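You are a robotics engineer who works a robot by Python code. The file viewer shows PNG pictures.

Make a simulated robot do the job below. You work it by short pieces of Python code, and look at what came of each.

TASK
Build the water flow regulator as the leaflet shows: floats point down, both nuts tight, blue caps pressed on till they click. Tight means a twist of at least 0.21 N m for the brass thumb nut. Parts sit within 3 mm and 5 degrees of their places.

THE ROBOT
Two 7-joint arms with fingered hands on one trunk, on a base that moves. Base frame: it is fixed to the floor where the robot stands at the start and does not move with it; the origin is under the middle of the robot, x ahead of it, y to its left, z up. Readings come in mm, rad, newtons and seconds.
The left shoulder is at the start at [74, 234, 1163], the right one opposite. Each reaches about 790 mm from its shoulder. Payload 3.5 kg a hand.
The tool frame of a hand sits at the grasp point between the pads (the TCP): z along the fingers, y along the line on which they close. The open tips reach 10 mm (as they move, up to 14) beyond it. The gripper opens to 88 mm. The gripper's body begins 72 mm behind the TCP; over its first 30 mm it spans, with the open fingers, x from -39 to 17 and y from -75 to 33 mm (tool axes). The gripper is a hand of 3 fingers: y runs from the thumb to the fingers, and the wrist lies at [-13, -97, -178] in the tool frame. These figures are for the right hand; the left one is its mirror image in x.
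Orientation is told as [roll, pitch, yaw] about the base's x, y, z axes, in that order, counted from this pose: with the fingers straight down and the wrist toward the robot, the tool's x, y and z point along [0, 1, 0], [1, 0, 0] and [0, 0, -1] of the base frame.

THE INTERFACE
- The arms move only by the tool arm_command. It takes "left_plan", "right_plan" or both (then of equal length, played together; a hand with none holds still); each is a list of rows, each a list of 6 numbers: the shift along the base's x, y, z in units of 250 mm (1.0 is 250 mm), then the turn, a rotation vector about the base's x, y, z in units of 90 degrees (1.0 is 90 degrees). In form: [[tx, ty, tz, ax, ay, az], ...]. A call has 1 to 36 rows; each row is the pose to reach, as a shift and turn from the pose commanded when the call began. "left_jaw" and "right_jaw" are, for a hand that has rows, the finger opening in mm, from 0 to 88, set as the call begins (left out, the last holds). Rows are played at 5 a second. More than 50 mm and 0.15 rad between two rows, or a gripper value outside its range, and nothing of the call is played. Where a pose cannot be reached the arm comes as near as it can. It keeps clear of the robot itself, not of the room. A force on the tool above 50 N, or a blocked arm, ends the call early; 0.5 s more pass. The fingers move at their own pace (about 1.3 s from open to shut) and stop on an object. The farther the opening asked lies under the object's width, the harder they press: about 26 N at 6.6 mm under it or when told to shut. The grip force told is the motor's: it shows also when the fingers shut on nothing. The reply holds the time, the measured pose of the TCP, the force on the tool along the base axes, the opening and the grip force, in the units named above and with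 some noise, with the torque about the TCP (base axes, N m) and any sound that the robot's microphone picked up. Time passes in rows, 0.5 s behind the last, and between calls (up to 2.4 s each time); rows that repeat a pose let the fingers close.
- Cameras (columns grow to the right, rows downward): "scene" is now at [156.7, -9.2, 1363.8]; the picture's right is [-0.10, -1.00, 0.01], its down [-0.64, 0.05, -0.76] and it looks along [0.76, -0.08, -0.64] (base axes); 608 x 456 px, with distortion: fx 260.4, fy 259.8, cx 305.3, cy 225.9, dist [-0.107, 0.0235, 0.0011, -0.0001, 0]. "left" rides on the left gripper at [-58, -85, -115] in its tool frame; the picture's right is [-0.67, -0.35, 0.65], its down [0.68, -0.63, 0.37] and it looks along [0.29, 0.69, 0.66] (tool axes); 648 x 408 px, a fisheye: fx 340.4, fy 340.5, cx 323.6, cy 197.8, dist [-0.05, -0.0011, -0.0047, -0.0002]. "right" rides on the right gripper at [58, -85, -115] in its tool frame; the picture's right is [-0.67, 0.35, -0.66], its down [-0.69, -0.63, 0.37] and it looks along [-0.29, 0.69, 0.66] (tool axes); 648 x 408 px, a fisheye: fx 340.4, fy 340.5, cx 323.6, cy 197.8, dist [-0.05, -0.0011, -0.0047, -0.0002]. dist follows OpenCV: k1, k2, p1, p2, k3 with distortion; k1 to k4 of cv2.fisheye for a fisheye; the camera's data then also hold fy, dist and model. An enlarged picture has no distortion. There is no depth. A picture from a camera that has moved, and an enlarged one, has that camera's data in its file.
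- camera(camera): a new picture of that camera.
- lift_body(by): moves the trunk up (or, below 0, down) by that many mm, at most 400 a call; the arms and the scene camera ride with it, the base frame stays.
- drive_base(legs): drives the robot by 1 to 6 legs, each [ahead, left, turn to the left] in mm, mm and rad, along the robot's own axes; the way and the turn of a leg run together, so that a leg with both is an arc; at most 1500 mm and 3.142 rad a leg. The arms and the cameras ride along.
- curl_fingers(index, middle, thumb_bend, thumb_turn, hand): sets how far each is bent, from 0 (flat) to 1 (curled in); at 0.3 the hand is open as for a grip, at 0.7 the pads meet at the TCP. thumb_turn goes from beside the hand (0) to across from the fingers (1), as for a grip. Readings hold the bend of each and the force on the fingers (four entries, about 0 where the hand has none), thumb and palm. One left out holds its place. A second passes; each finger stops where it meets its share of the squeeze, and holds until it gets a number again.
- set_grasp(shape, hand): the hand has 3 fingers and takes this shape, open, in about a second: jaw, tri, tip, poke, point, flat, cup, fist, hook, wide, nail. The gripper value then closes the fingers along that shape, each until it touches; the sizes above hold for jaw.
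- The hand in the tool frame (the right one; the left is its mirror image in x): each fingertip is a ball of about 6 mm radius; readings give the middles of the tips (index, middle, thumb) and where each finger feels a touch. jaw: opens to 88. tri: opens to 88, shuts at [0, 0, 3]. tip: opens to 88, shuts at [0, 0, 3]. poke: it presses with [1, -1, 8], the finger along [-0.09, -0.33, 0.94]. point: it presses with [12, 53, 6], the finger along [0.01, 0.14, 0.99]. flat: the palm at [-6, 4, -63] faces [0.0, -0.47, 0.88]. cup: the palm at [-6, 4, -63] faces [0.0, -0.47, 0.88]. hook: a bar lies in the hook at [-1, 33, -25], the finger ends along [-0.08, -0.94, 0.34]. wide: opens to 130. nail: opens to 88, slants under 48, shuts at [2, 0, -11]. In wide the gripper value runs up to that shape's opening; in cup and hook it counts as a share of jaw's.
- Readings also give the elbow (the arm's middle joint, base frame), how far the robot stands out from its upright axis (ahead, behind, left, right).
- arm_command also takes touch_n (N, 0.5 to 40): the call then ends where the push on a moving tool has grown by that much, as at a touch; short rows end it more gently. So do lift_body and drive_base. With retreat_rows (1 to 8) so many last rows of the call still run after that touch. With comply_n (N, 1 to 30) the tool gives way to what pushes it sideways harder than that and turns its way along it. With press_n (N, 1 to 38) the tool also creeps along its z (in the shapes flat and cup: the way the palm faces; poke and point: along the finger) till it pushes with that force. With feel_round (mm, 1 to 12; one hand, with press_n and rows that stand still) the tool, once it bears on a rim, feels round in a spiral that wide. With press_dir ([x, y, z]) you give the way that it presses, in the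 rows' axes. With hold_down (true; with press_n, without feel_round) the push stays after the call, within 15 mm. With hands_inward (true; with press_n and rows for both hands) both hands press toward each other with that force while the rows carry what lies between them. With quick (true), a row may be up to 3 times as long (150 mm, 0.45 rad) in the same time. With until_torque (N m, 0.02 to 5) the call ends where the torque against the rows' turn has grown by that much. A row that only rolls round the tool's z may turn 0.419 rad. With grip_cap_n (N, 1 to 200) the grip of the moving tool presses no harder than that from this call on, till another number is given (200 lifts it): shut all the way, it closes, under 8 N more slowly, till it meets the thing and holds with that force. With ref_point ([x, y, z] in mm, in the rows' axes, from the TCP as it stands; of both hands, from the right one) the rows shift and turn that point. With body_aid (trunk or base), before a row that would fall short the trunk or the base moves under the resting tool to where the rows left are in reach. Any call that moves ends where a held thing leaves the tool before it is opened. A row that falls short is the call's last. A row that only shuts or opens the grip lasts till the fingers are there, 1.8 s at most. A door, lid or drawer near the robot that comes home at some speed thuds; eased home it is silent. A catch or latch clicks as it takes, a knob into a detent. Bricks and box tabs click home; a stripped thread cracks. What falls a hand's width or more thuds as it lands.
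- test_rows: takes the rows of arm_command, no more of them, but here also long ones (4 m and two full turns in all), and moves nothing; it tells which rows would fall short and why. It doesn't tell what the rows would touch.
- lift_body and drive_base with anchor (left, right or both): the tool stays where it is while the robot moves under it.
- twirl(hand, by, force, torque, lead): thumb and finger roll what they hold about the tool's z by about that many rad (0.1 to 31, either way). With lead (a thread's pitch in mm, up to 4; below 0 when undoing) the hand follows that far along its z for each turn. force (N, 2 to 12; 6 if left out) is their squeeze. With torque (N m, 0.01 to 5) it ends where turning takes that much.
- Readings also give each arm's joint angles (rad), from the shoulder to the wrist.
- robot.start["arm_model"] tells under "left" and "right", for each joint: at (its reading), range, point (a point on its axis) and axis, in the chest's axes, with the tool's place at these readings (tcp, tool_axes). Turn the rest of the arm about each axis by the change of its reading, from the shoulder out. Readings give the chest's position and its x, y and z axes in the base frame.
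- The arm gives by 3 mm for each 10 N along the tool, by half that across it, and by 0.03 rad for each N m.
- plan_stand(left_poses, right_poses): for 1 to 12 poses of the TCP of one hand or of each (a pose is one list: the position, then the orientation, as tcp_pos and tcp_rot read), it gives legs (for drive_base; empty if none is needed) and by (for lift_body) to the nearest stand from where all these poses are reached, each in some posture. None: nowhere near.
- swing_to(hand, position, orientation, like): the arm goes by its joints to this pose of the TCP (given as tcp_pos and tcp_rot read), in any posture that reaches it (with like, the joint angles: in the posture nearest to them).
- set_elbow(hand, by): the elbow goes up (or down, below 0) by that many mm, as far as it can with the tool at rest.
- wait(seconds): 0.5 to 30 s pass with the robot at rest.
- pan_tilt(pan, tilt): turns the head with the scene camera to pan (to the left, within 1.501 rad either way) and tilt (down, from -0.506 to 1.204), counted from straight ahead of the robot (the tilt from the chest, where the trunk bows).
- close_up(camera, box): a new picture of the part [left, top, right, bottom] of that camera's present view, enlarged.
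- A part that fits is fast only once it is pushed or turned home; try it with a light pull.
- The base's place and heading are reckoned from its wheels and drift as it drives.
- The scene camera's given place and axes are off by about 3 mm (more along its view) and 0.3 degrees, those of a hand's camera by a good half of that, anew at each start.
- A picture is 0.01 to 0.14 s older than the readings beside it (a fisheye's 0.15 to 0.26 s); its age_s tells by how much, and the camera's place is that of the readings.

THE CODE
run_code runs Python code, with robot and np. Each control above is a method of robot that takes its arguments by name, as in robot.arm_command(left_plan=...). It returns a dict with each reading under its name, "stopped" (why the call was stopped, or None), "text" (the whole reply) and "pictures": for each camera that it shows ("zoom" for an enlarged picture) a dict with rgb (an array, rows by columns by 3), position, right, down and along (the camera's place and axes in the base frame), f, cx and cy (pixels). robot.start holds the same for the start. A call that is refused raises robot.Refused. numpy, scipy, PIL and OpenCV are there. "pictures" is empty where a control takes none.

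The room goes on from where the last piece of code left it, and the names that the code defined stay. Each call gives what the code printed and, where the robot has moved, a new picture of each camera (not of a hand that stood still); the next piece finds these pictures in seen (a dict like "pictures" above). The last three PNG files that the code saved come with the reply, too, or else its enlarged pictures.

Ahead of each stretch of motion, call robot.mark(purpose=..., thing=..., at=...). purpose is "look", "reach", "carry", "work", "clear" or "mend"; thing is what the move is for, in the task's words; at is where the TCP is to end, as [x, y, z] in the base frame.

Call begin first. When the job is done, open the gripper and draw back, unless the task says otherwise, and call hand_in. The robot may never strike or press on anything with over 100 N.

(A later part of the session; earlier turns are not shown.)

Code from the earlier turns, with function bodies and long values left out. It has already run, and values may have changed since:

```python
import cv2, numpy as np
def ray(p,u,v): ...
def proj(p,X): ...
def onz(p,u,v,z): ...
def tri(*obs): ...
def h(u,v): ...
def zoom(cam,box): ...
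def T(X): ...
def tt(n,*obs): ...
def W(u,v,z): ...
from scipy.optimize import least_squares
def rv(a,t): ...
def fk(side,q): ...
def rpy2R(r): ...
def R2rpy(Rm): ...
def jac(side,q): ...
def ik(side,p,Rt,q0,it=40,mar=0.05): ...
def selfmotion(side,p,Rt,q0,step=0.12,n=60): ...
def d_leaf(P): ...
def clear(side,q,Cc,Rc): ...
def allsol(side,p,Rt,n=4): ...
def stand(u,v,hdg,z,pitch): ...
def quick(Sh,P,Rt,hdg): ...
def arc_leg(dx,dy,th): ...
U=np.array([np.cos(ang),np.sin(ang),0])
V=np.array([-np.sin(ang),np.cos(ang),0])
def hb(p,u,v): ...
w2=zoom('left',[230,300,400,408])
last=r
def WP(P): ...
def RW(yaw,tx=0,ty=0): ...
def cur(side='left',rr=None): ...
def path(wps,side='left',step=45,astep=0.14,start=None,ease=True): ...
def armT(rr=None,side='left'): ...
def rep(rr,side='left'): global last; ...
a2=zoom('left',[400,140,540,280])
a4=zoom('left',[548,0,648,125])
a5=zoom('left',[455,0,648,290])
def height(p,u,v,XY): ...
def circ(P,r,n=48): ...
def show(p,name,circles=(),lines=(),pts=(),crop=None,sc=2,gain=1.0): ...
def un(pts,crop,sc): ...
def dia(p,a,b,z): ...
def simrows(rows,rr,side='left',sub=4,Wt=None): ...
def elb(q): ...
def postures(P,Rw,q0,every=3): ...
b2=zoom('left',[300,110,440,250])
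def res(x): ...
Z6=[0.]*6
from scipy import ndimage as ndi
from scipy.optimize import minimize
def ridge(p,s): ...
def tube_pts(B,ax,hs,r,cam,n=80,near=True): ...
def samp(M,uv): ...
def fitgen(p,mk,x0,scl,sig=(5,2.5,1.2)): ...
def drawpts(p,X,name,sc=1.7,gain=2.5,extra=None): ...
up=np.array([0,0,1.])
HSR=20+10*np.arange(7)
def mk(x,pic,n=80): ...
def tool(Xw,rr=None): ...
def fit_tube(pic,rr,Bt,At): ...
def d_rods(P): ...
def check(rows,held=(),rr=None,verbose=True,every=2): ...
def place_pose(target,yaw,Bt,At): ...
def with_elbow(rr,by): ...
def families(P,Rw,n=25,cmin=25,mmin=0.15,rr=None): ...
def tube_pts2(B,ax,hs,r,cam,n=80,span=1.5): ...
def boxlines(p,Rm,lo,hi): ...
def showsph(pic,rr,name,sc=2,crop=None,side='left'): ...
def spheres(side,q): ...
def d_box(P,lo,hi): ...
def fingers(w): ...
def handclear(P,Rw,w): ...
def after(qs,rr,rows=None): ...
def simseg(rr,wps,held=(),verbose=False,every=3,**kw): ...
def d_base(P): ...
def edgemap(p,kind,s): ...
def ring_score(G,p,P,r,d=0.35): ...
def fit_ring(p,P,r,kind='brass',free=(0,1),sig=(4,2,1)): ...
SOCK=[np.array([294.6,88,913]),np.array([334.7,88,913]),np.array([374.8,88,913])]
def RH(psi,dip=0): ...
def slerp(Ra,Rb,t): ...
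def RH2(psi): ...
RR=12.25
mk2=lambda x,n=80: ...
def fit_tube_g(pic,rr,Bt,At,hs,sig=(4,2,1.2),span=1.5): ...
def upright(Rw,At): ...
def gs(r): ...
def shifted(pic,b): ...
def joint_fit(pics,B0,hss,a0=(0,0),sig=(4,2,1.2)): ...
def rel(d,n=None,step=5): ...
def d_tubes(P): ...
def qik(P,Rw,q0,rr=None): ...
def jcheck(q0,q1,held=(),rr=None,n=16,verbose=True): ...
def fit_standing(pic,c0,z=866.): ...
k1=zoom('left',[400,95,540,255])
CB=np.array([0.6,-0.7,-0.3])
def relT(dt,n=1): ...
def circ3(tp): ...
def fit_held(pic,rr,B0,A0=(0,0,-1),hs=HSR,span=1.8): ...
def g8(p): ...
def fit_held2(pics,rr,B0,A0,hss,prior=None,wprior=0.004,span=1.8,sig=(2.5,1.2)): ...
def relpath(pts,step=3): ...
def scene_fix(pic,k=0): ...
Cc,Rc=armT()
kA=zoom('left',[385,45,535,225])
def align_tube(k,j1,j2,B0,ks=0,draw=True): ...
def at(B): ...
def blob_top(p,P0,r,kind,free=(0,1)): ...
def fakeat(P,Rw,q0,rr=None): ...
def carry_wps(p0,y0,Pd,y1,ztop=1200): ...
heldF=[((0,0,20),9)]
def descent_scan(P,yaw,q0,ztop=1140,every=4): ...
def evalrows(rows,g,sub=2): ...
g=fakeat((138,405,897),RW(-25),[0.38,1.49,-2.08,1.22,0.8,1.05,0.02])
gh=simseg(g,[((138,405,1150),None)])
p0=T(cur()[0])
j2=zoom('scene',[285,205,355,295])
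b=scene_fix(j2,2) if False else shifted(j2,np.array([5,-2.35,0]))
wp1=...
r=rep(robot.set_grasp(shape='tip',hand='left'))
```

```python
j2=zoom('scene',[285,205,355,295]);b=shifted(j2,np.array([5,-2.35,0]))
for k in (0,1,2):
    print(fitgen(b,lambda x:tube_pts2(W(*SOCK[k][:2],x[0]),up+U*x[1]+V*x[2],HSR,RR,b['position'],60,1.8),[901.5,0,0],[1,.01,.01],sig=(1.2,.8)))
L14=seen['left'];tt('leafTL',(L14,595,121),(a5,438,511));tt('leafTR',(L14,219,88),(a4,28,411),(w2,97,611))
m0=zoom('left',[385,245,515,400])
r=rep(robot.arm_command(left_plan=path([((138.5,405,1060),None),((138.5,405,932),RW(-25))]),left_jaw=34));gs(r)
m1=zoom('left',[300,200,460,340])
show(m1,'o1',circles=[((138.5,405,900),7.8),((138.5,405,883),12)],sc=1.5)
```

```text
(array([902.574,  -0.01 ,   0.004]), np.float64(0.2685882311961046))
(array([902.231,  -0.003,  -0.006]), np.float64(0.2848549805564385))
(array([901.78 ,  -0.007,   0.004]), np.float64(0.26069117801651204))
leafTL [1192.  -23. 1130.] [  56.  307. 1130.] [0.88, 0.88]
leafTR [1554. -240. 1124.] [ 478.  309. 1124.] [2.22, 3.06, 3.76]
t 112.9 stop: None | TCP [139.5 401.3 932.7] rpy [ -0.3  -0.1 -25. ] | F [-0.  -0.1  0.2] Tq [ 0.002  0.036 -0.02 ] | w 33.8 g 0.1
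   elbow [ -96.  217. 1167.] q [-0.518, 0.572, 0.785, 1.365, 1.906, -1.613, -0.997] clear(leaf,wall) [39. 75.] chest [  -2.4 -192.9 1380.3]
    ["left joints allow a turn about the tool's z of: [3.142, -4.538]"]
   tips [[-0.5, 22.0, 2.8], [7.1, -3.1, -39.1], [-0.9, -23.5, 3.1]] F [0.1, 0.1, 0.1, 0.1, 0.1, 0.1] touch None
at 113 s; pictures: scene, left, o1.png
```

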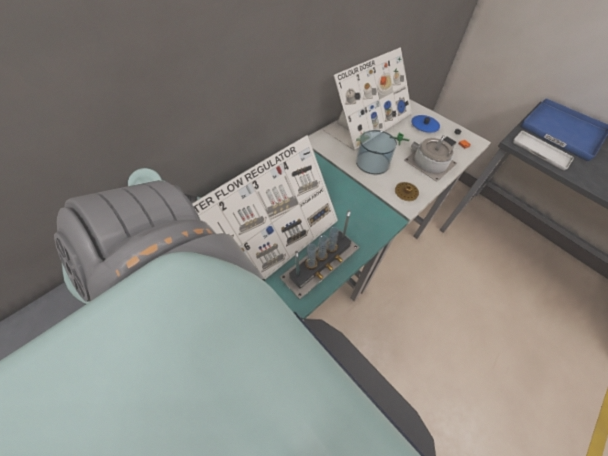

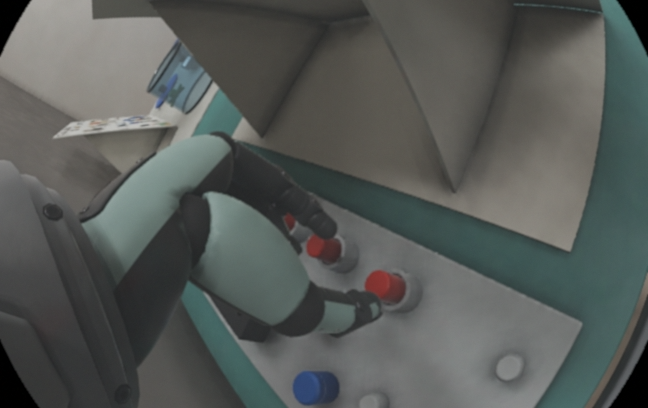

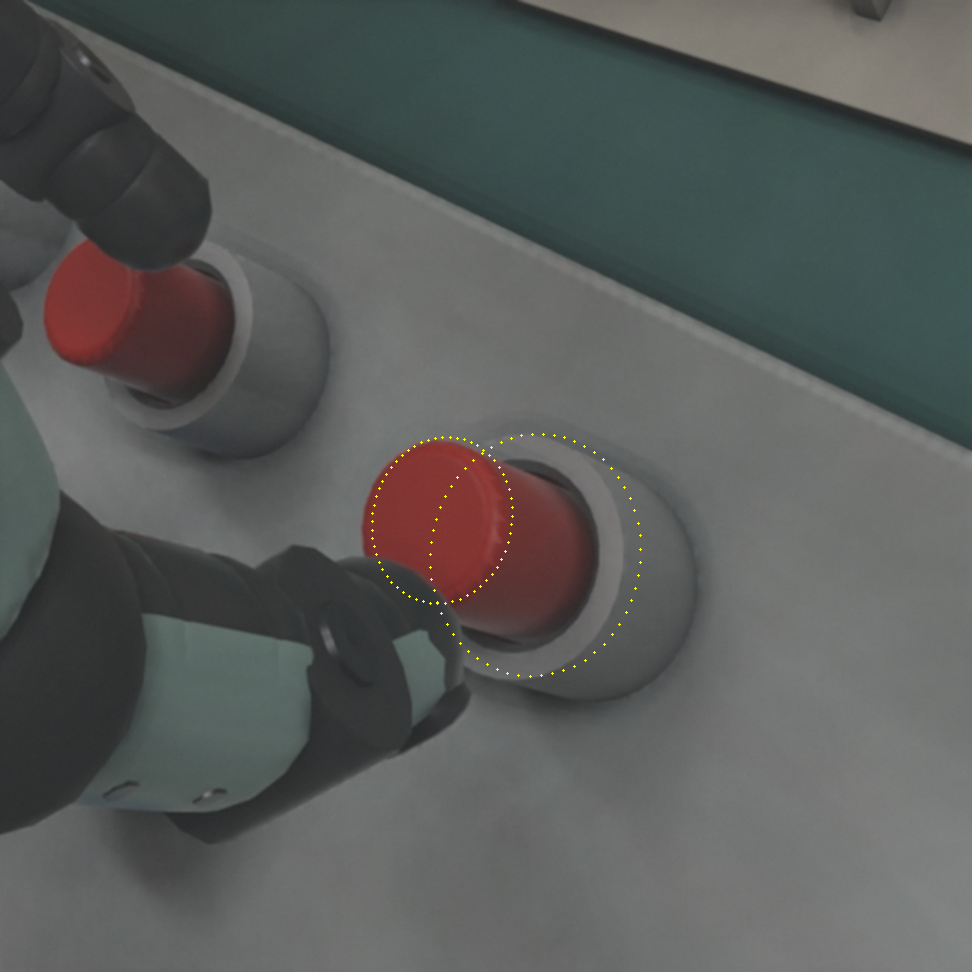

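```python
def sil(Cw,a,R,L,cam,fillet=0.8,bottom=False,n=24):
    "silhouette samples of a cylinder (top centre Cw, up axis a): points and outward normals"
    a=a/np.linalg.norm(a);d=cam-Cw;e1=d-(d@a)*a;D=np.linalg.norm(e1);e1/=D;e2=np.cross(a,e1)
    t0=np.arccos(min(R/D,0.99))
    t=np.linspace(t0,2*np.pi-t0,n);rad=np.cos(t)[:,None]*e1+np.sin(t)[:,None]*e2
    ctr=Cw-a*fillet+rad*(R-fillet);view=ctr-cam;view/=np.linalg.norm(view,axis=1)[:,None]
    N=np.cross(np.cross(a,rad),view);N/=np.linalg.norm(N,axis=1)[:,None];N*=np.sign((N*rad).sum(1))[:,None]
    P=[ctr+N*fillet];Ns=[N]
    for tt_ in (t0,-t0):
        rr=np.cos(tt_)*e1+np.sin(tt_)*e2;hs=np.linspace(fillet,L,max(4,int(L)))
        P.append(Cw+rr*R-hs[:,None]*a);Ns.append(np.tile(rr,(len(hs),1)))
    if bottom:
        t=np.linspace(-t0,t0,n);rad=np.cos(t)[:,None]*e1+np.sin(t)[:,None]*e2
        ctr=Cw-a*L+rad*R;view=ctr-cam;view/=np.linalg.norm(view,axis=1)[:,None]
        N=np.cross(np.cross(a,rad),view);N/=np.linalg.norm(N,axis=1)[:,None];N*=np.sign((N*rad).sum(1))[:,None]
        P.append(ctr);Ns.append(N)
    return np.concatenate(P),np.concatenate(Ns)
def chroma(p,kind,s):
    im=ndi.gaussian_filter(p['rgb'].astype(float),(0.6,0.6,0));tot=im.sum(2)+30
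    g={'red':(im[...,0]-(im[...,1]+im[...,2])/2),'blue':(im[...,2]-(im[...,0]+im[...,1])/2),'brass':((im[...,0]+im[...,1])/2-im[...,2])}[kind]/tot
    th={'red':0.10,'blue':0.11,'brass':0.085}[kind]
    return ndi.gaussian_filter(1/(1+np.exp(-(g-th)/0.025)),s)
def sil_score(G,pic,P,N,dpx=1.5):
    d=dpx*np.linalg.norm(P[0]-pic['position'])/pic['f']
    return (samp(G,proj(pic,P-N*d))-samp(G,proj(pic,P+N*d))).mean()
def fit_cyl(pics,x0,free,kind,bottom=False,fillet=0.8,sig=(6,3,1.2)):
    "x = u,v,ztop,R,L,tilt_u,tilt_v"
    x=np.array(x0,float);fr=list(free);scl=np.array([1,1,1,.3,1,.02,.02])[fr]
    for s in sig:
        Gs=[chroma(p,kind,s) for p in pics]
        def f(y):
            xx=x.copy();xx[fr]+=y*scl
            return -np.mean([sil_score(G,p,*sil(W(*xx[:3]),up+U*xx[5]+V*xx[6],xx[3],xx[4],p['position'],fillet,bottom),dpx=s) for G,p in zip(Gs,pics)])
        o=minimize(f,np.zeros(len(fr)),method='Nelder-Mead',options=dict(initial_simplex=np.vstack([np.zeros(len(fr)),np.eye(len(fr))*s*0.2]),xatol=0.01,fatol=1e-5,maxiter=2000));x[fr]+=o.x*scl
    return x,-o.fun
def drawcyl(pic,x,name,bottom=False,fillet=0.8,**kw):
    drawpts(pic,sil(W(*x[:3]),up+U*x[5]+V*x[6],x[3],x[4],pic['position'],fillet,bottom)[0],name,**{'gain':1.5,**kw})
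for k,u0 in enumerate((138.5,191.5,246)):
    print(fit_cyl([m0,b2,kA,k1,a2]+([m1] if k<2 else []),[u0,405,901,7.8,10,0,0],(0,1,2,3),'red'))
x,s_=fit_cyl([m1],[138.5,405,901,7.8,10,0,0],(0,1,3),'red');print(x,s_)
x,s_=fit_cyl([m1,m0],[138.5,405,901,7.8,10,0,0],(0,1,2,3),'red');print(x,s_)
drawcyl(m1,x,'o1')
```

```text
(array([141.001, 405.248, 898.879,   7.148,  10.   ,   0.   ,   0.   ]), np.float64(0.2690082704485855))
(array([196.718, 404.407, 898.604,   7.872,  10.   ,   0.   ,   0.   ]), np.float64(0.23494844073307053))
(array([251.272, 404.142, 899.289,   7.892,  10.   ,   0.   ,   0.   ]), np.float64(0.28082163238357744))
[140.092 404.441 901.      6.427  10.      0.      0.   ] 0.3352824725340469
[139.665 405.802 899.989   7.956  10.      0.      0.   ] 0.49891001059115525
at 113 s; pictures: o1.png
```

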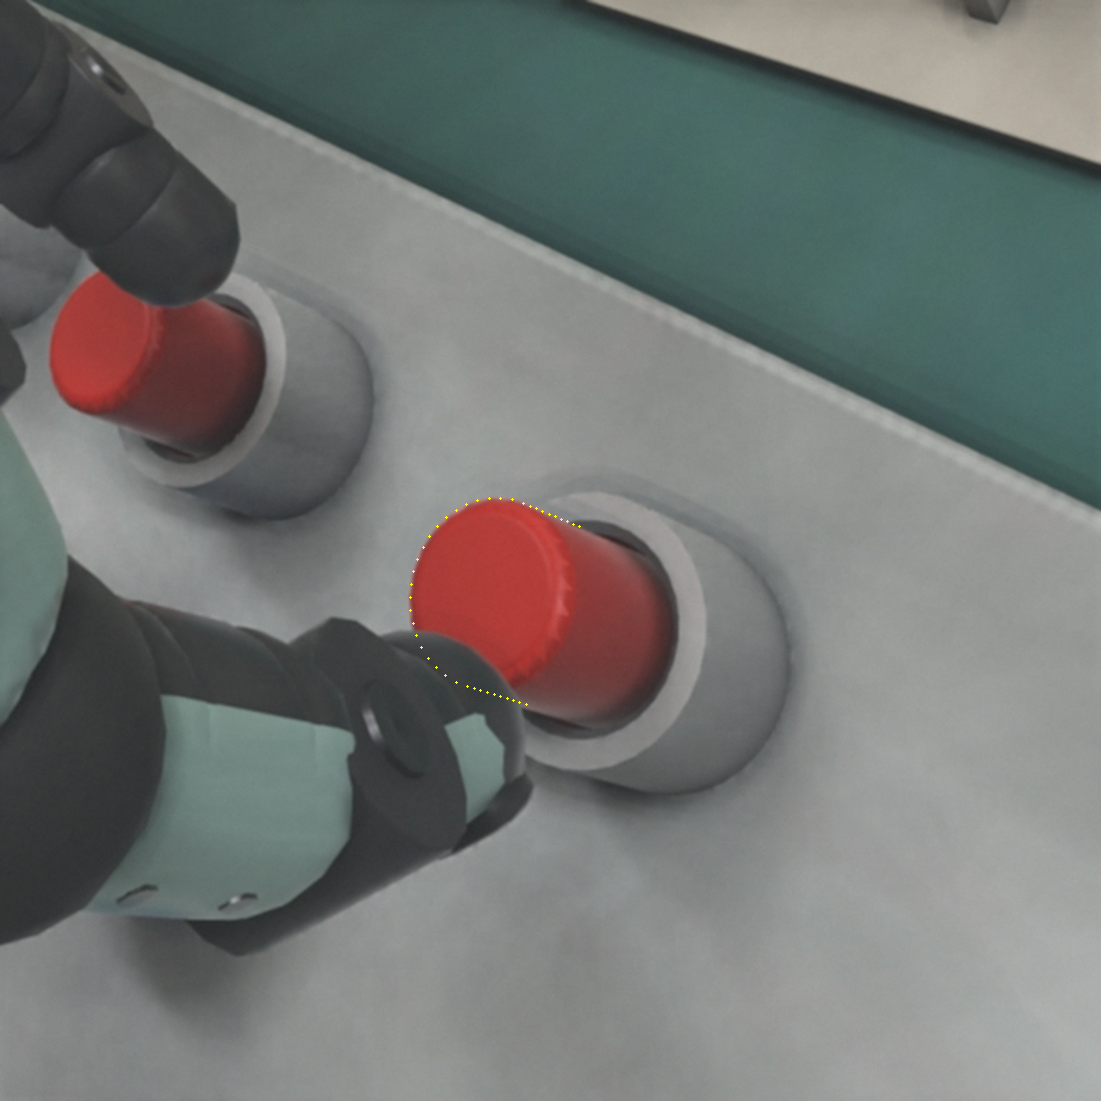

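```python
def center_on(Pobj,Rw,z,want=(-0.3,-0.3,0)):
    return T(W(Pobj[0],Pobj[1],z)+Rw@((CB-np.array(want))*[1,1,0]))
Rw=RW(-25)
r=rep(robot.arm_command(left_plan=path([(center_on((139.7,405.8),Rw,897),Rw)],step=15)))
m2=zoom('left',[295,215,405,325])
x,s_=fit_cyl([m2],[139.7,405.8,900,8,12,0,0],(0,1),'red');d=tool(W(*x[:3]))+CB;print(x,s_,'in tool',d)
drawcyl(m2,x,'o1')
```

```text
t 114.1 stop: None | TCP [140.5 408.8 898.3] rpy [  0.1   0.3 -25.2] | F [-0.3 -0.2 -0.1] Tq [ 0.014 -0.003  0.02 ] | w 33.4 g 0.0
   elbow [ -77.  218. 1158.] q [-0.443, 0.564, 0.775, 1.211, 1.852, -1.576, -1.124] clear(leaf,wall) [30. 69.] chest [  -2.2 -192.9 1380.3]
    ["left joints allow a turn about the tool's z of: [3.142, -4.363]"]
[137.679 405.841 900.      8.     12.      0.      0.   ] 0.3173291712805963 in tool [-3.311 -2.036 -2.001]
at 114 s; pictures: scene, left, o1.png
```

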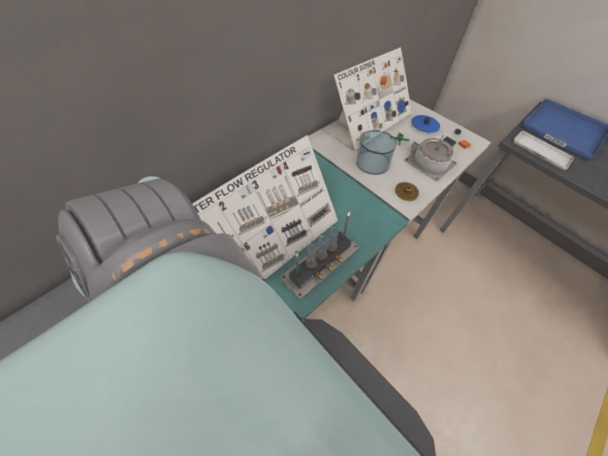

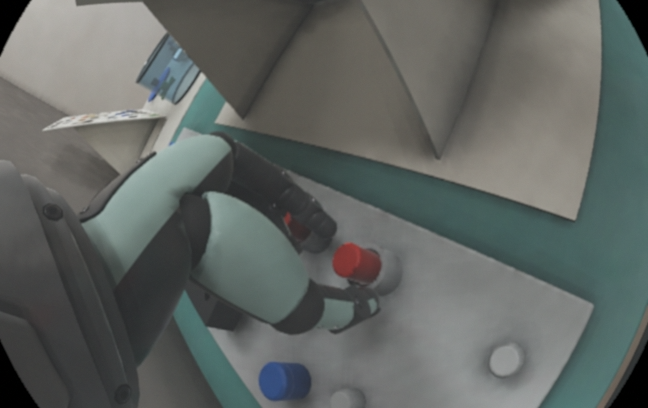

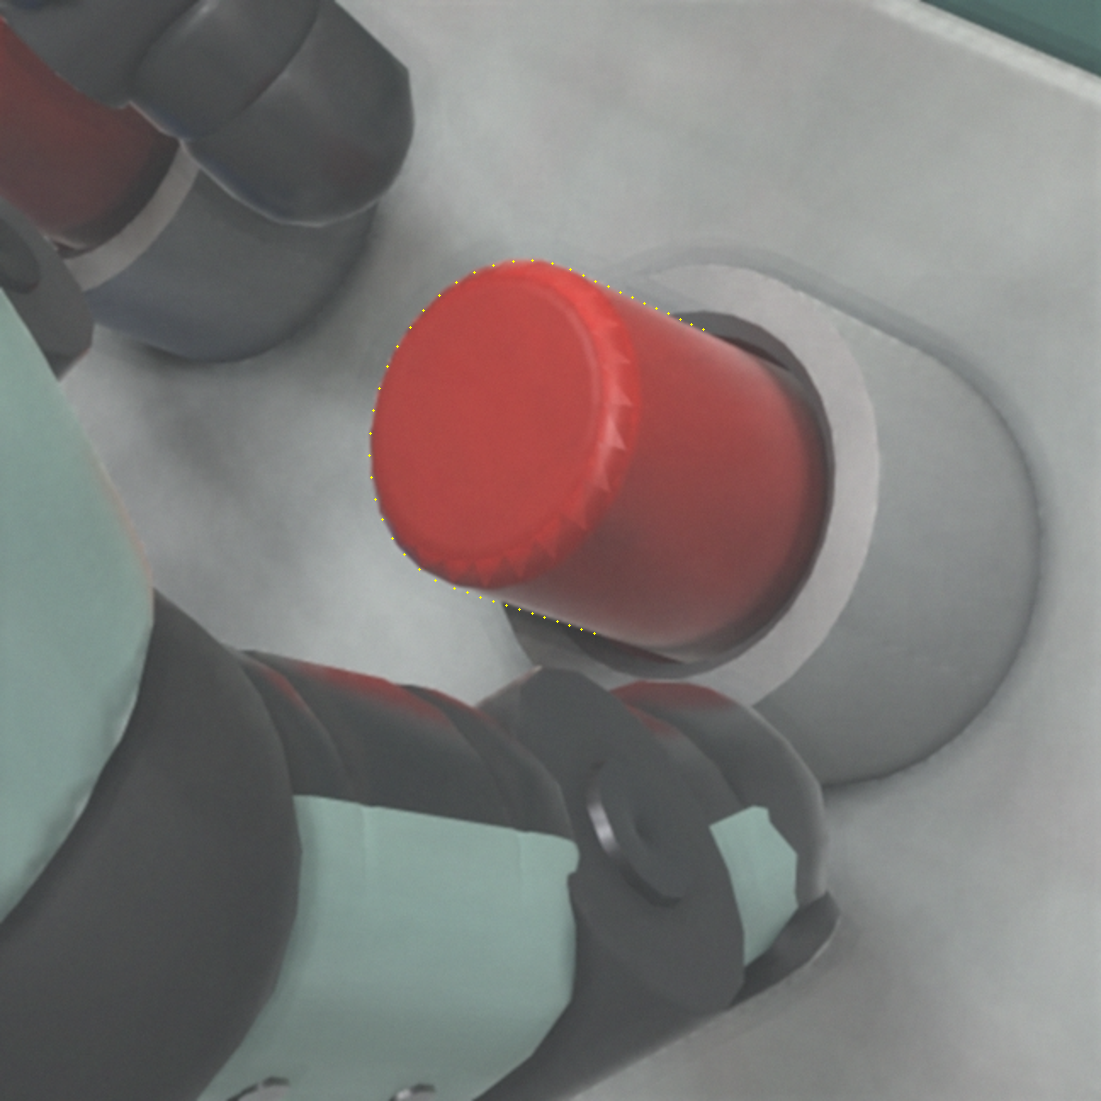

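```python
m3=zoom('left',[295,215,405,325]);print(T(m2['position']),T(m3['position']),T(seen['left']['position']))
for pic in (m2,m3):
    x,s_=fit_cyl([pic],[138,405.8,899.5,8,12,0,0],(0,1,2),'red');d=tool(W(*x[:3]))+CB;print(x,s_,'in tool',d)
print(fit_cyl([m3,m1,m0],[139,405.8,899.5,8,10,0,0],(0,1,2,3),'red'))
drawcyl(m3,x,'o1')
```

```text
[  41.02   390.823 1014.4  ] [  41.02   390.823 1014.4  ] [  41.02   390.823 1014.4  ]
[140.353 406.12  897.118   8.     12.      0.      0.   ] 0.42528227016141856 in tool [-1.928  0.28   0.872]
[140.335 406.118 897.137   8.     12.      0.      0.   ] 0.4248677737023538 in tool [-1.937  0.265  0.854]
(array([140.625, 406.11 , 896.799,   8.02 ,  10.   ,   0.   ,   0.   ]), np.float64(0.3976104431805128))
at 114 s; pictures: o1.png
```

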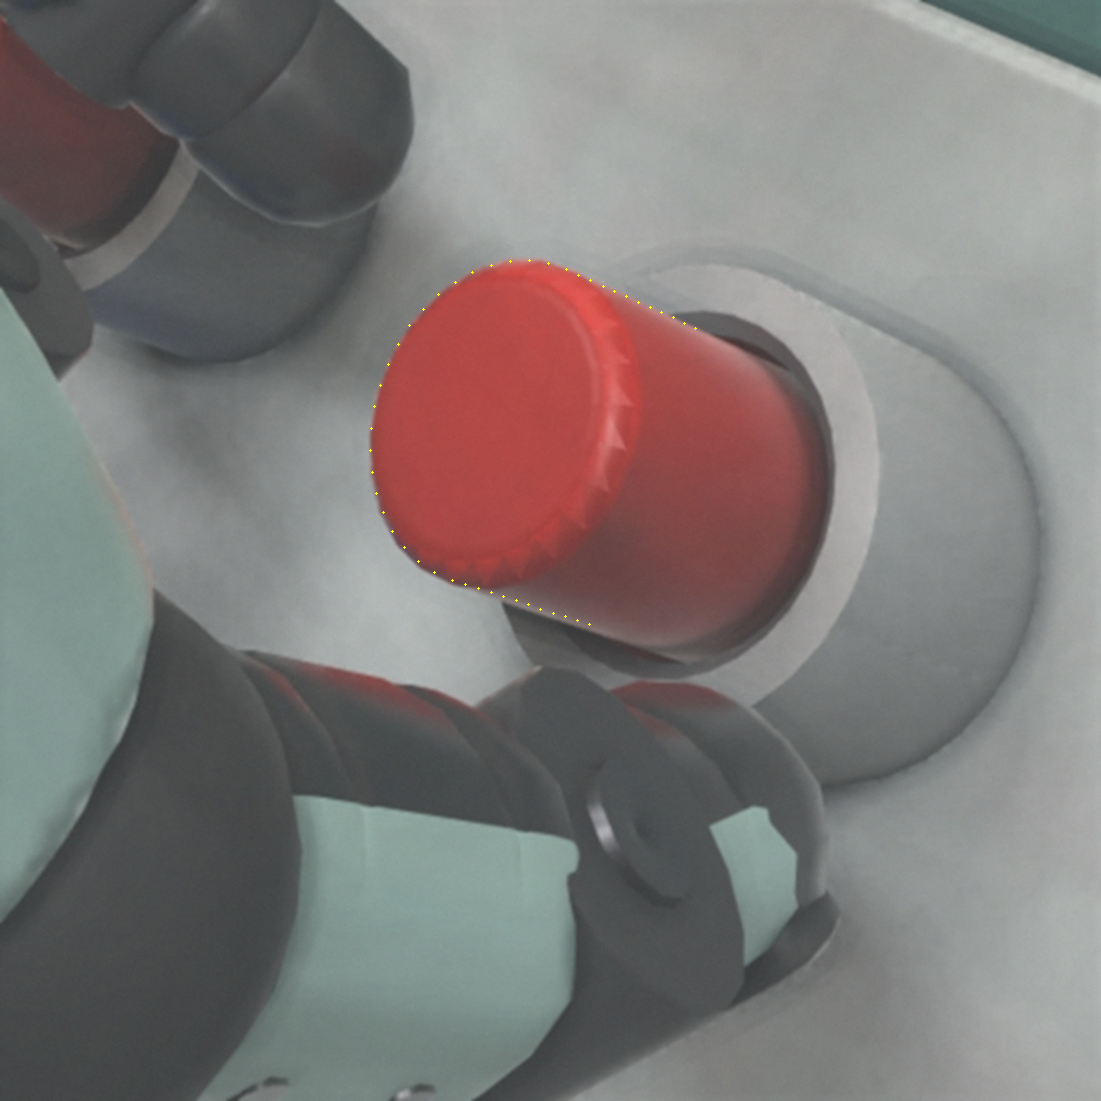

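```python
rw=relT((-1.6,0.5,4.2))
r=rep(robot.arm_command(left_plan=rw*6,left_jaw=0,grip_cap_n=5));gs(r)
m3=zoom('left',[295,215,405,325])
x,s_=fit_cyl([m3],[140.4,406.1,897,8,12,0,0],(0,1,2),'red');d=tool(W(*x[:3]))+CB;print(x,s_,'in tool',d)
```

```text
t 115.7 stop: None | TCP [139.8 407.9 894.5] rpy [  0.2   0.3 -25.2] | F [-1.8  1.2  0.8] Tq [-0.012  0.039 -0.01 ] | w 10.3 g 4.9
   elbow [ -74.  215. 1157.] q [-0.438, 0.559, 0.775, 1.201, 1.843, -1.569, -1.136] clear(leaf,wall) [30. 70.] chest [  -2.7 -192.6 1380.3]
    ["left joints allow a turn about the tool's z of: [3.142, -4.363]"]
   tips [[0.5, 11.4, 2.9], [7.3, -2.9, -43.0], [-0.3, -13.4, 2.9]] F [4.7, 0.0, 0.0, 0.0, 6.1, 0.0] touch [[-1.6, 6.9, 2.9], None, [-0.8, -7.2, 3.6]]
[146.722 404.294 894.986   8.     12.      0.      0.   ] 0.24785999624557012 in tool [ 0.268  7.087 -0.826]
at 116 s; pictures: scene, left, 192_zoom.png
```

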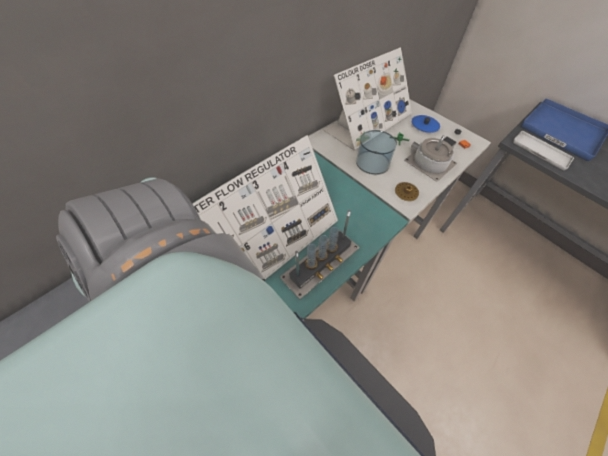

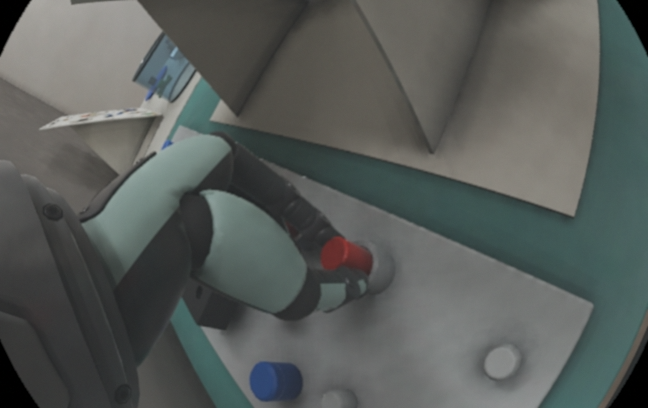

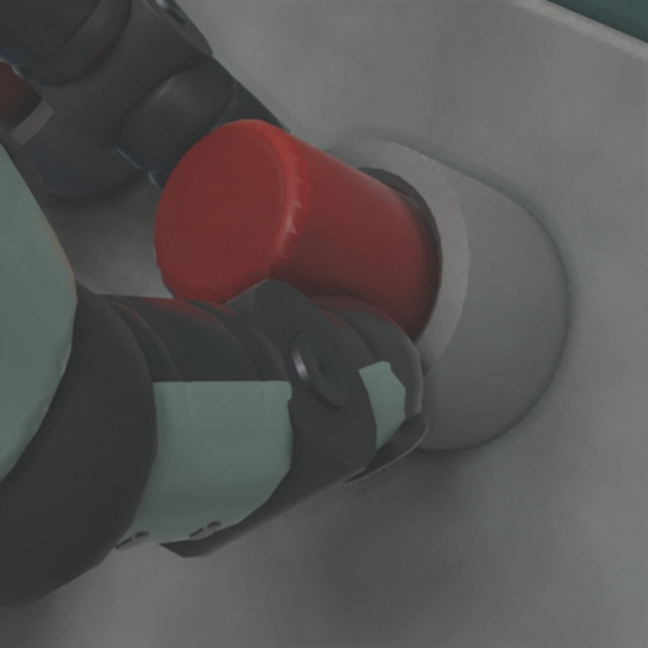

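```python
p0=T(cur()[0]);Rp=RW(-60)
Pd=center_on(SOCK[0],Rp,1038,want=(-0.6,-1.4,0))
wps=[(p0+[0,0,40],None),(p0+[8,0,200],RW(-25)),((205,385,1185),RW(-32)),((275,280,1198),RW(-46)),((300,150,1135),Rp),(Pd+[0,3,35],Rp),(Pd,Rp)]
rows=rel((0,0,16),2)+path(wps);qs=check(rows,heldF,every=3)
robot.mark(purpose='carry',thing='first float into the left tube',at=list(WP(Pd-[0,0,24])))
r=rep(robot.arm_command(left_plan=rows));gs(r)
n1=zoom('left',[295,200,435,340]);n2=zoom('scene',[295,215,335,265])
```

```text
0 [138. 409. 903.] elb [ -80.  220. 1157.] [-0.45  0.56  0.78  1.23  1.85 -1.58 -1.11] leaf,wall,rod,held [ 32.  70. 294.  55.] lim 0.7
3 [138. 409. 962.] elb [-107.  228. 1179.] [-0.56  0.61  0.8   1.43  1.95 -1.63 -0.93] leaf,wall,rod,held [ 52.  70. 302.  66.] lim 0.59
6 [ 146.  409. 1095.] elb [-142.  262. 1248.] [-0.76  0.8   0.93  1.69  2.19 -1.7  -0.61] leaf,wall,rod,held [ 72.  69. 313.  76.] lim 0.39
9 [ 219.  372. 1190.] elb [-105.  310. 1306.] [-0.77  1.08  0.95  1.8   2.38 -1.71 -0.42] leaf,wall,rod,held [102.  93. 310.  67.] lim 0.38
12 [ 281.  256. 1195.] elb [ -55.  331. 1315.] [-0.61  1.22  0.72  2.05  2.32 -1.58 -0.32] leaf,wall,rod,held [ 96. 188. 229.  58.] lim 0.47
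15 [ 298.  142. 1129.] elb [  -8.  330. 1280.] [-0.35  1.2   0.24  2.25  2.01 -1.38 -0.27] leaf,wall,rod,held [111. 189. 128.  87.] lim 0.27
18 [ 294.   89. 1038.] elb [  -6.  296. 1212.] [-0.27  0.98 -0.08  2.23  1.63 -1.3  -0.26] leaf,wall,rod,held [ 43. 223.  39.  25.] lim 0.28
rows 19 worst leaf,wall,rod/held,limit [31.77 69.36 25.4   0.21]
t 120.1 stop: None | TCP [ 298.3   87.2 1035.6] rpy [  0.1  -0.1 -59.6] | F [ 0.3 -0.2  0.5] Tq [ 0.016 -0.026 -0.02 ] | w 8.9 g 5.6
   elbow [  -4.  295. 1212.] q [-0.272, 0.969, -0.08, 2.234, 1.616, -1.299, -0.251] clear(leaf,wall) [ 44. 226.] chest [  -2.2 -194.  1381.5]
    ["left joints allow a turn about the tool's z of: [4.189, -2.094]"]
   tips [[-0.7, 11.1, 3.8], [6.7, -1.8, -48.3], [-0.6, -12.2, 3.5]] F [5.4, 0.0, 0.0, 0.1, 5.4, 0.0] touch [[-0.3, 6.7, 4.5], None, [0.0, -7.8, 2.9]]
at 120 s; pictures: scene, left, 195_zoom.png, 196_zoom.png
```

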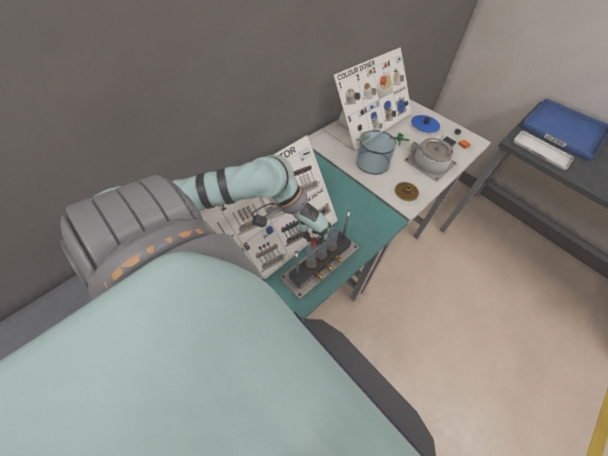

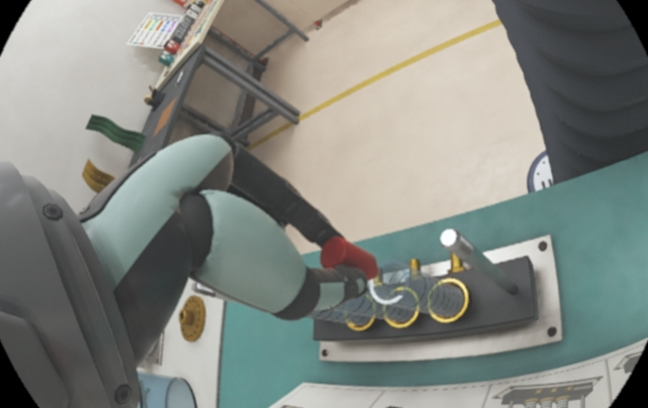

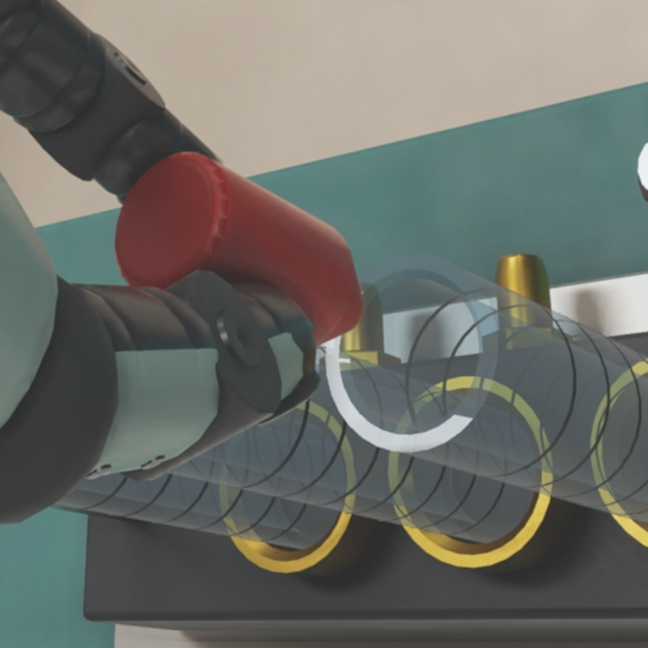

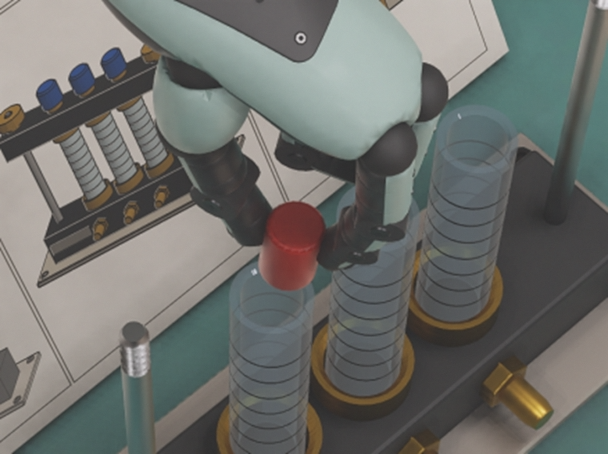

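```python
def tube_top(pic,k,z=902):
    x,s_=fitgen(pic,lambda x:tube_pts2(W(x[0],x[1],z),up+U*x[2]+V*x[3],HSR,RR,pic['position'],60,1.8),[*SOCK[k][:2],0,0],[.5,.5,.005,.005],sig=(2,1))
    return np.array([x[0]+100*x[2],x[1]+100*x[3],z+100]),s_
SB=np.array([5,-2.35,0])
n2s=shifted(n2,SB)
print('scene tube top',tube_top(n2s,0))
xr,s_=fit_ring(n1,(294,88,1002),12,kind='grey',free=(0,1),sig=(3,1));print('hand ring',xr,s_)
p=T(cur()[0])
best=None
for tu in (-.1,0,.1):
    for tv in (-.1,0,.1):
        o=fit_cyl([n1,n2s],[p[0],p[1],p[2]+3,8,19,tu,tv],(0,1,2,5,6),'red',sig=(3,1.2))
        if best is None or o[1]>best[1]:best=o
x=best[0];print(best)
drawcyl(n1,x,'o1',extra=circ(xr[:3],12));drawcyl(n2s,x,'o2',extra=circ(tube_top(n2s,0)[0],12))
```

```text
scene tube top (array([ 294.13 ,   88.424, 1002.   ]), np.float64(0.3562117695200283))
hand ring [ 295.153   87.641 1002.      12.   ] 44.39834907671873
(array([ 299.619,   86.341, 1034.105,    8.   ,   19.   ,   -0.34 ,
         -0.37 ]), np.float64(0.2575741102038788))
at 120 s; pictures: o1.png, o2.png
```

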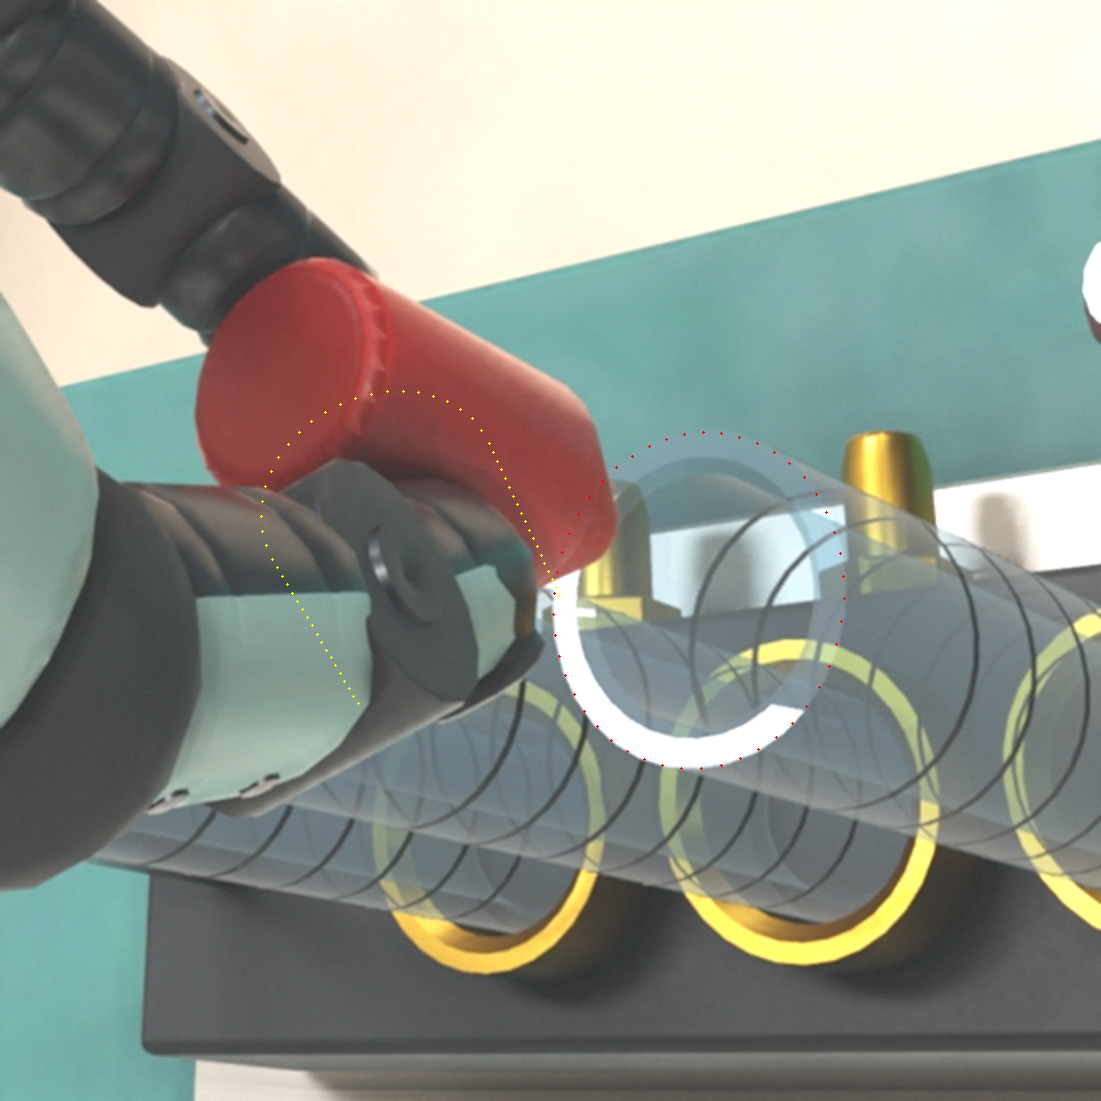

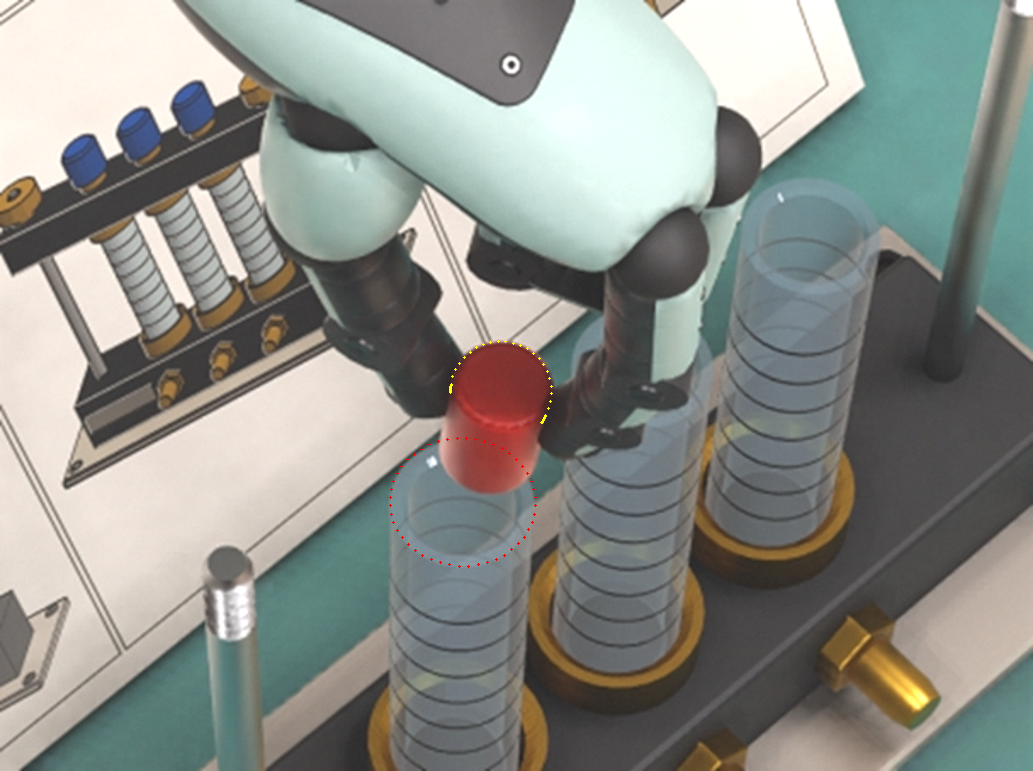

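```python
def u17(pts): return un(pts,(0,0),1.7)
def fit_pts(x0,free,rims=(),sides=(),prior=None):
    "x=u,v,ztop,R,L,tu,tv ; rims: (pic,pts,depth below top or 'L'); sides: (pic,pts)"
    x0=np.array(x0,float);fr=list(free)
    def res(y):
        x=x0.copy();x[fr]=y;Cw=W(*x[:3]);a=up+U*x[5]+V*x[6];a/=np.linalg.norm(a);out=[]
        for pic,pts,dp in rims:
            c=Cw-a*(x[4] if dp=='L' else dp)
            for p in pts:
                o,d=ray(pic,*p);X=o+d*((c-o)@a)/(d@a);out.append(np.linalg.norm(X-c)-x[3])
        for pic,pts in sides:
            for p in pts:
                o,d=ray(pic,*p);n=np.cross(d,a);out.append(abs((o-Cw)@n)/np.linalg.norm(n)-x[3])
        if prior: out+=list(prior(x))
        return out
    s=least_squares(res,x0[fr]);x=x0.copy();x[fr]=s.x;return x,np.round(s.fun,1)
n1s=shifted(n1,np.array([294.13,88.42,1002])-xr[:3])
x,e=fit_pts([298,87,1040,8,21,0,0],(0,1,2,4,5,6),rims=[(n1s,u17([(196,410),(250,285),(325,258),(393,335),(370,420),(215,478)]),0.9),(n2s,u17([(450,390),(500,342),(552,392),(502,428)]),0.9),(n2s,u17([(490,492),(455,477),(525,480)]),'L')],sides=[(n1s,u17([(400,290),(480,340),(560,388)])),(n2s,u17([(444,425),(441,445),(543,435),(538,462)]))])
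print(x,e)
a=up+U*x[5]+V*x[6];a/=np.linalg.norm(a)
for L_ in (21,26,30,34): print(L_,T(W(*x[:3])-a*L_),proj(n1s,W(*x[:3])-a*L_)*1.7)
print(tool(W(*x[:3])),cur()[1].T@a)
drawcyl(n1s,x,'o1',bottom=True);drawcyl(n2s,x,'o2',bottom=True)
```

```text
[ 296.339   82.725 1046.183    8.      24.348   -0.005   -0.095] [-0.   0.1 -0.4 -0.3 -0.4  0.2  0.5 -1.1 -0.2  0.   0.  -0.  -0.  -0.2
 -0.2 -0.1 -0.1 -0.2 -0.2  0. ]
21 [ 296.452   84.72  1025.278] [479.274 476.664]
26 [ 296.479   85.195 1020.301] [521.141 500.203]
30 [ 296.501   85.575 1016.319] [553.508 518.4  ]
34 [ 296.522   85.955 1012.337] [584.921 536.061]
[ -3.933   2.858 -10.584] [-0.052  0.08  -0.995]
at 120 s; pictures: o1.png, o2.png
```

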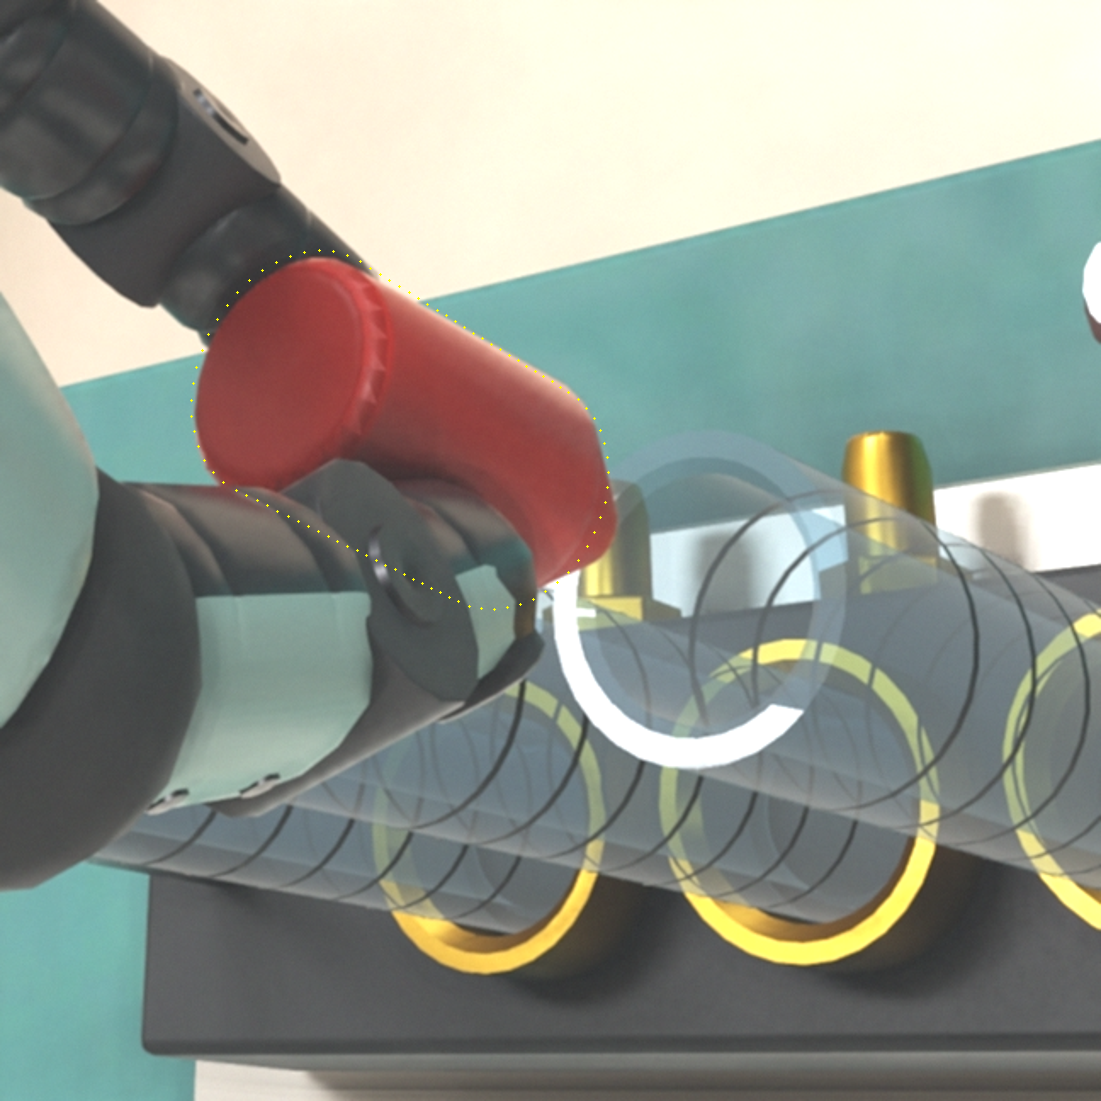

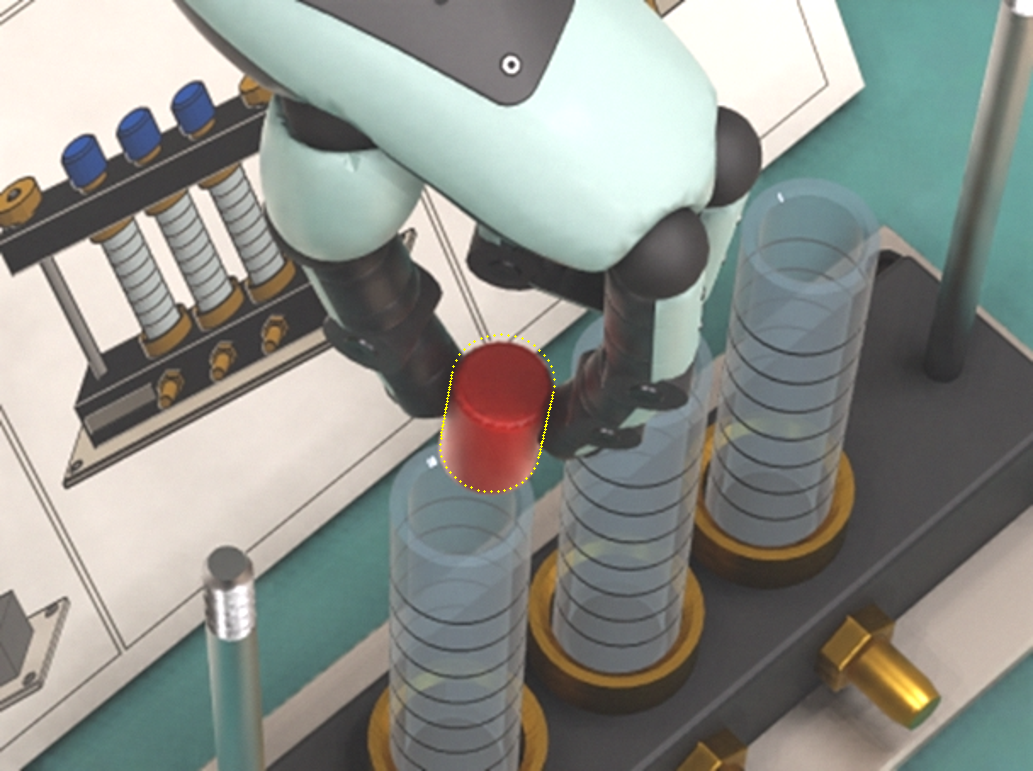

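```python
p,Rm=cur();At=Rm.T@(up+V*-0.07);At/=np.linalg.norm(At)
Sh_t=tool(W(297.5,85.6,1019.5))     # shoulder of the float in the tool frame
Rb=upright(Rm,At);tg=T(W(294.1,88.4,1006)-Rb@Sh_t);print(tg)
rows=path([((tg[0],tg[1],1031),Rb),(tg,Rb)],step=4,ease=False);rows+=[rows[-1]]
r=rep(robot.arm_command(left_plan=rows,touch_n=2));gs(r)
n1=zoom('left',[295,200,435,340]);n2=zoom('scene',[295,215,335,265])
show(n1,'o1',sc=1.7,circles=[((294.1,88.4,1002),9,'cyan')]);show(shifted(n2,SB),'o2',sc=1.7,circles=[((294.1,88.4,1002),9,'cyan')])
```

```text
[ 294.903   91.096 1021.951]
t 122.2 stop: None | TCP [ 293.4   90.5 1023.7] rpy [ -1.8  -3.2 -59.5] | F [-0.2  0.5 -0.4] Tq [-0.031  0.051  0.02 ] | w 9.0 g 5.4
   elbow [ -17.  286. 1206.] q [-0.321, 0.937, -0.054, 2.173, 1.684, -1.251, -0.387] clear(leaf,wall) [ 41. 232.] chest [  -2.  -194.1 1381.5]
    ["left joints allow a turn about the tool's z of: [4.189, -2.094]"]
   tips [[-0.7, 11.1, 3.8], [6.7, -1.8, -48.3], [-0.6, -12.2, 3.5]] F [5.4, 0.0, 0.0, 0.0, 5.4, 0.0] touch [[-1.4, 7.5, 4.3], None, [-0.4, -8.1, 2.9]]
at 122 s; pictures: scene, left, o1.png, o2.png
```

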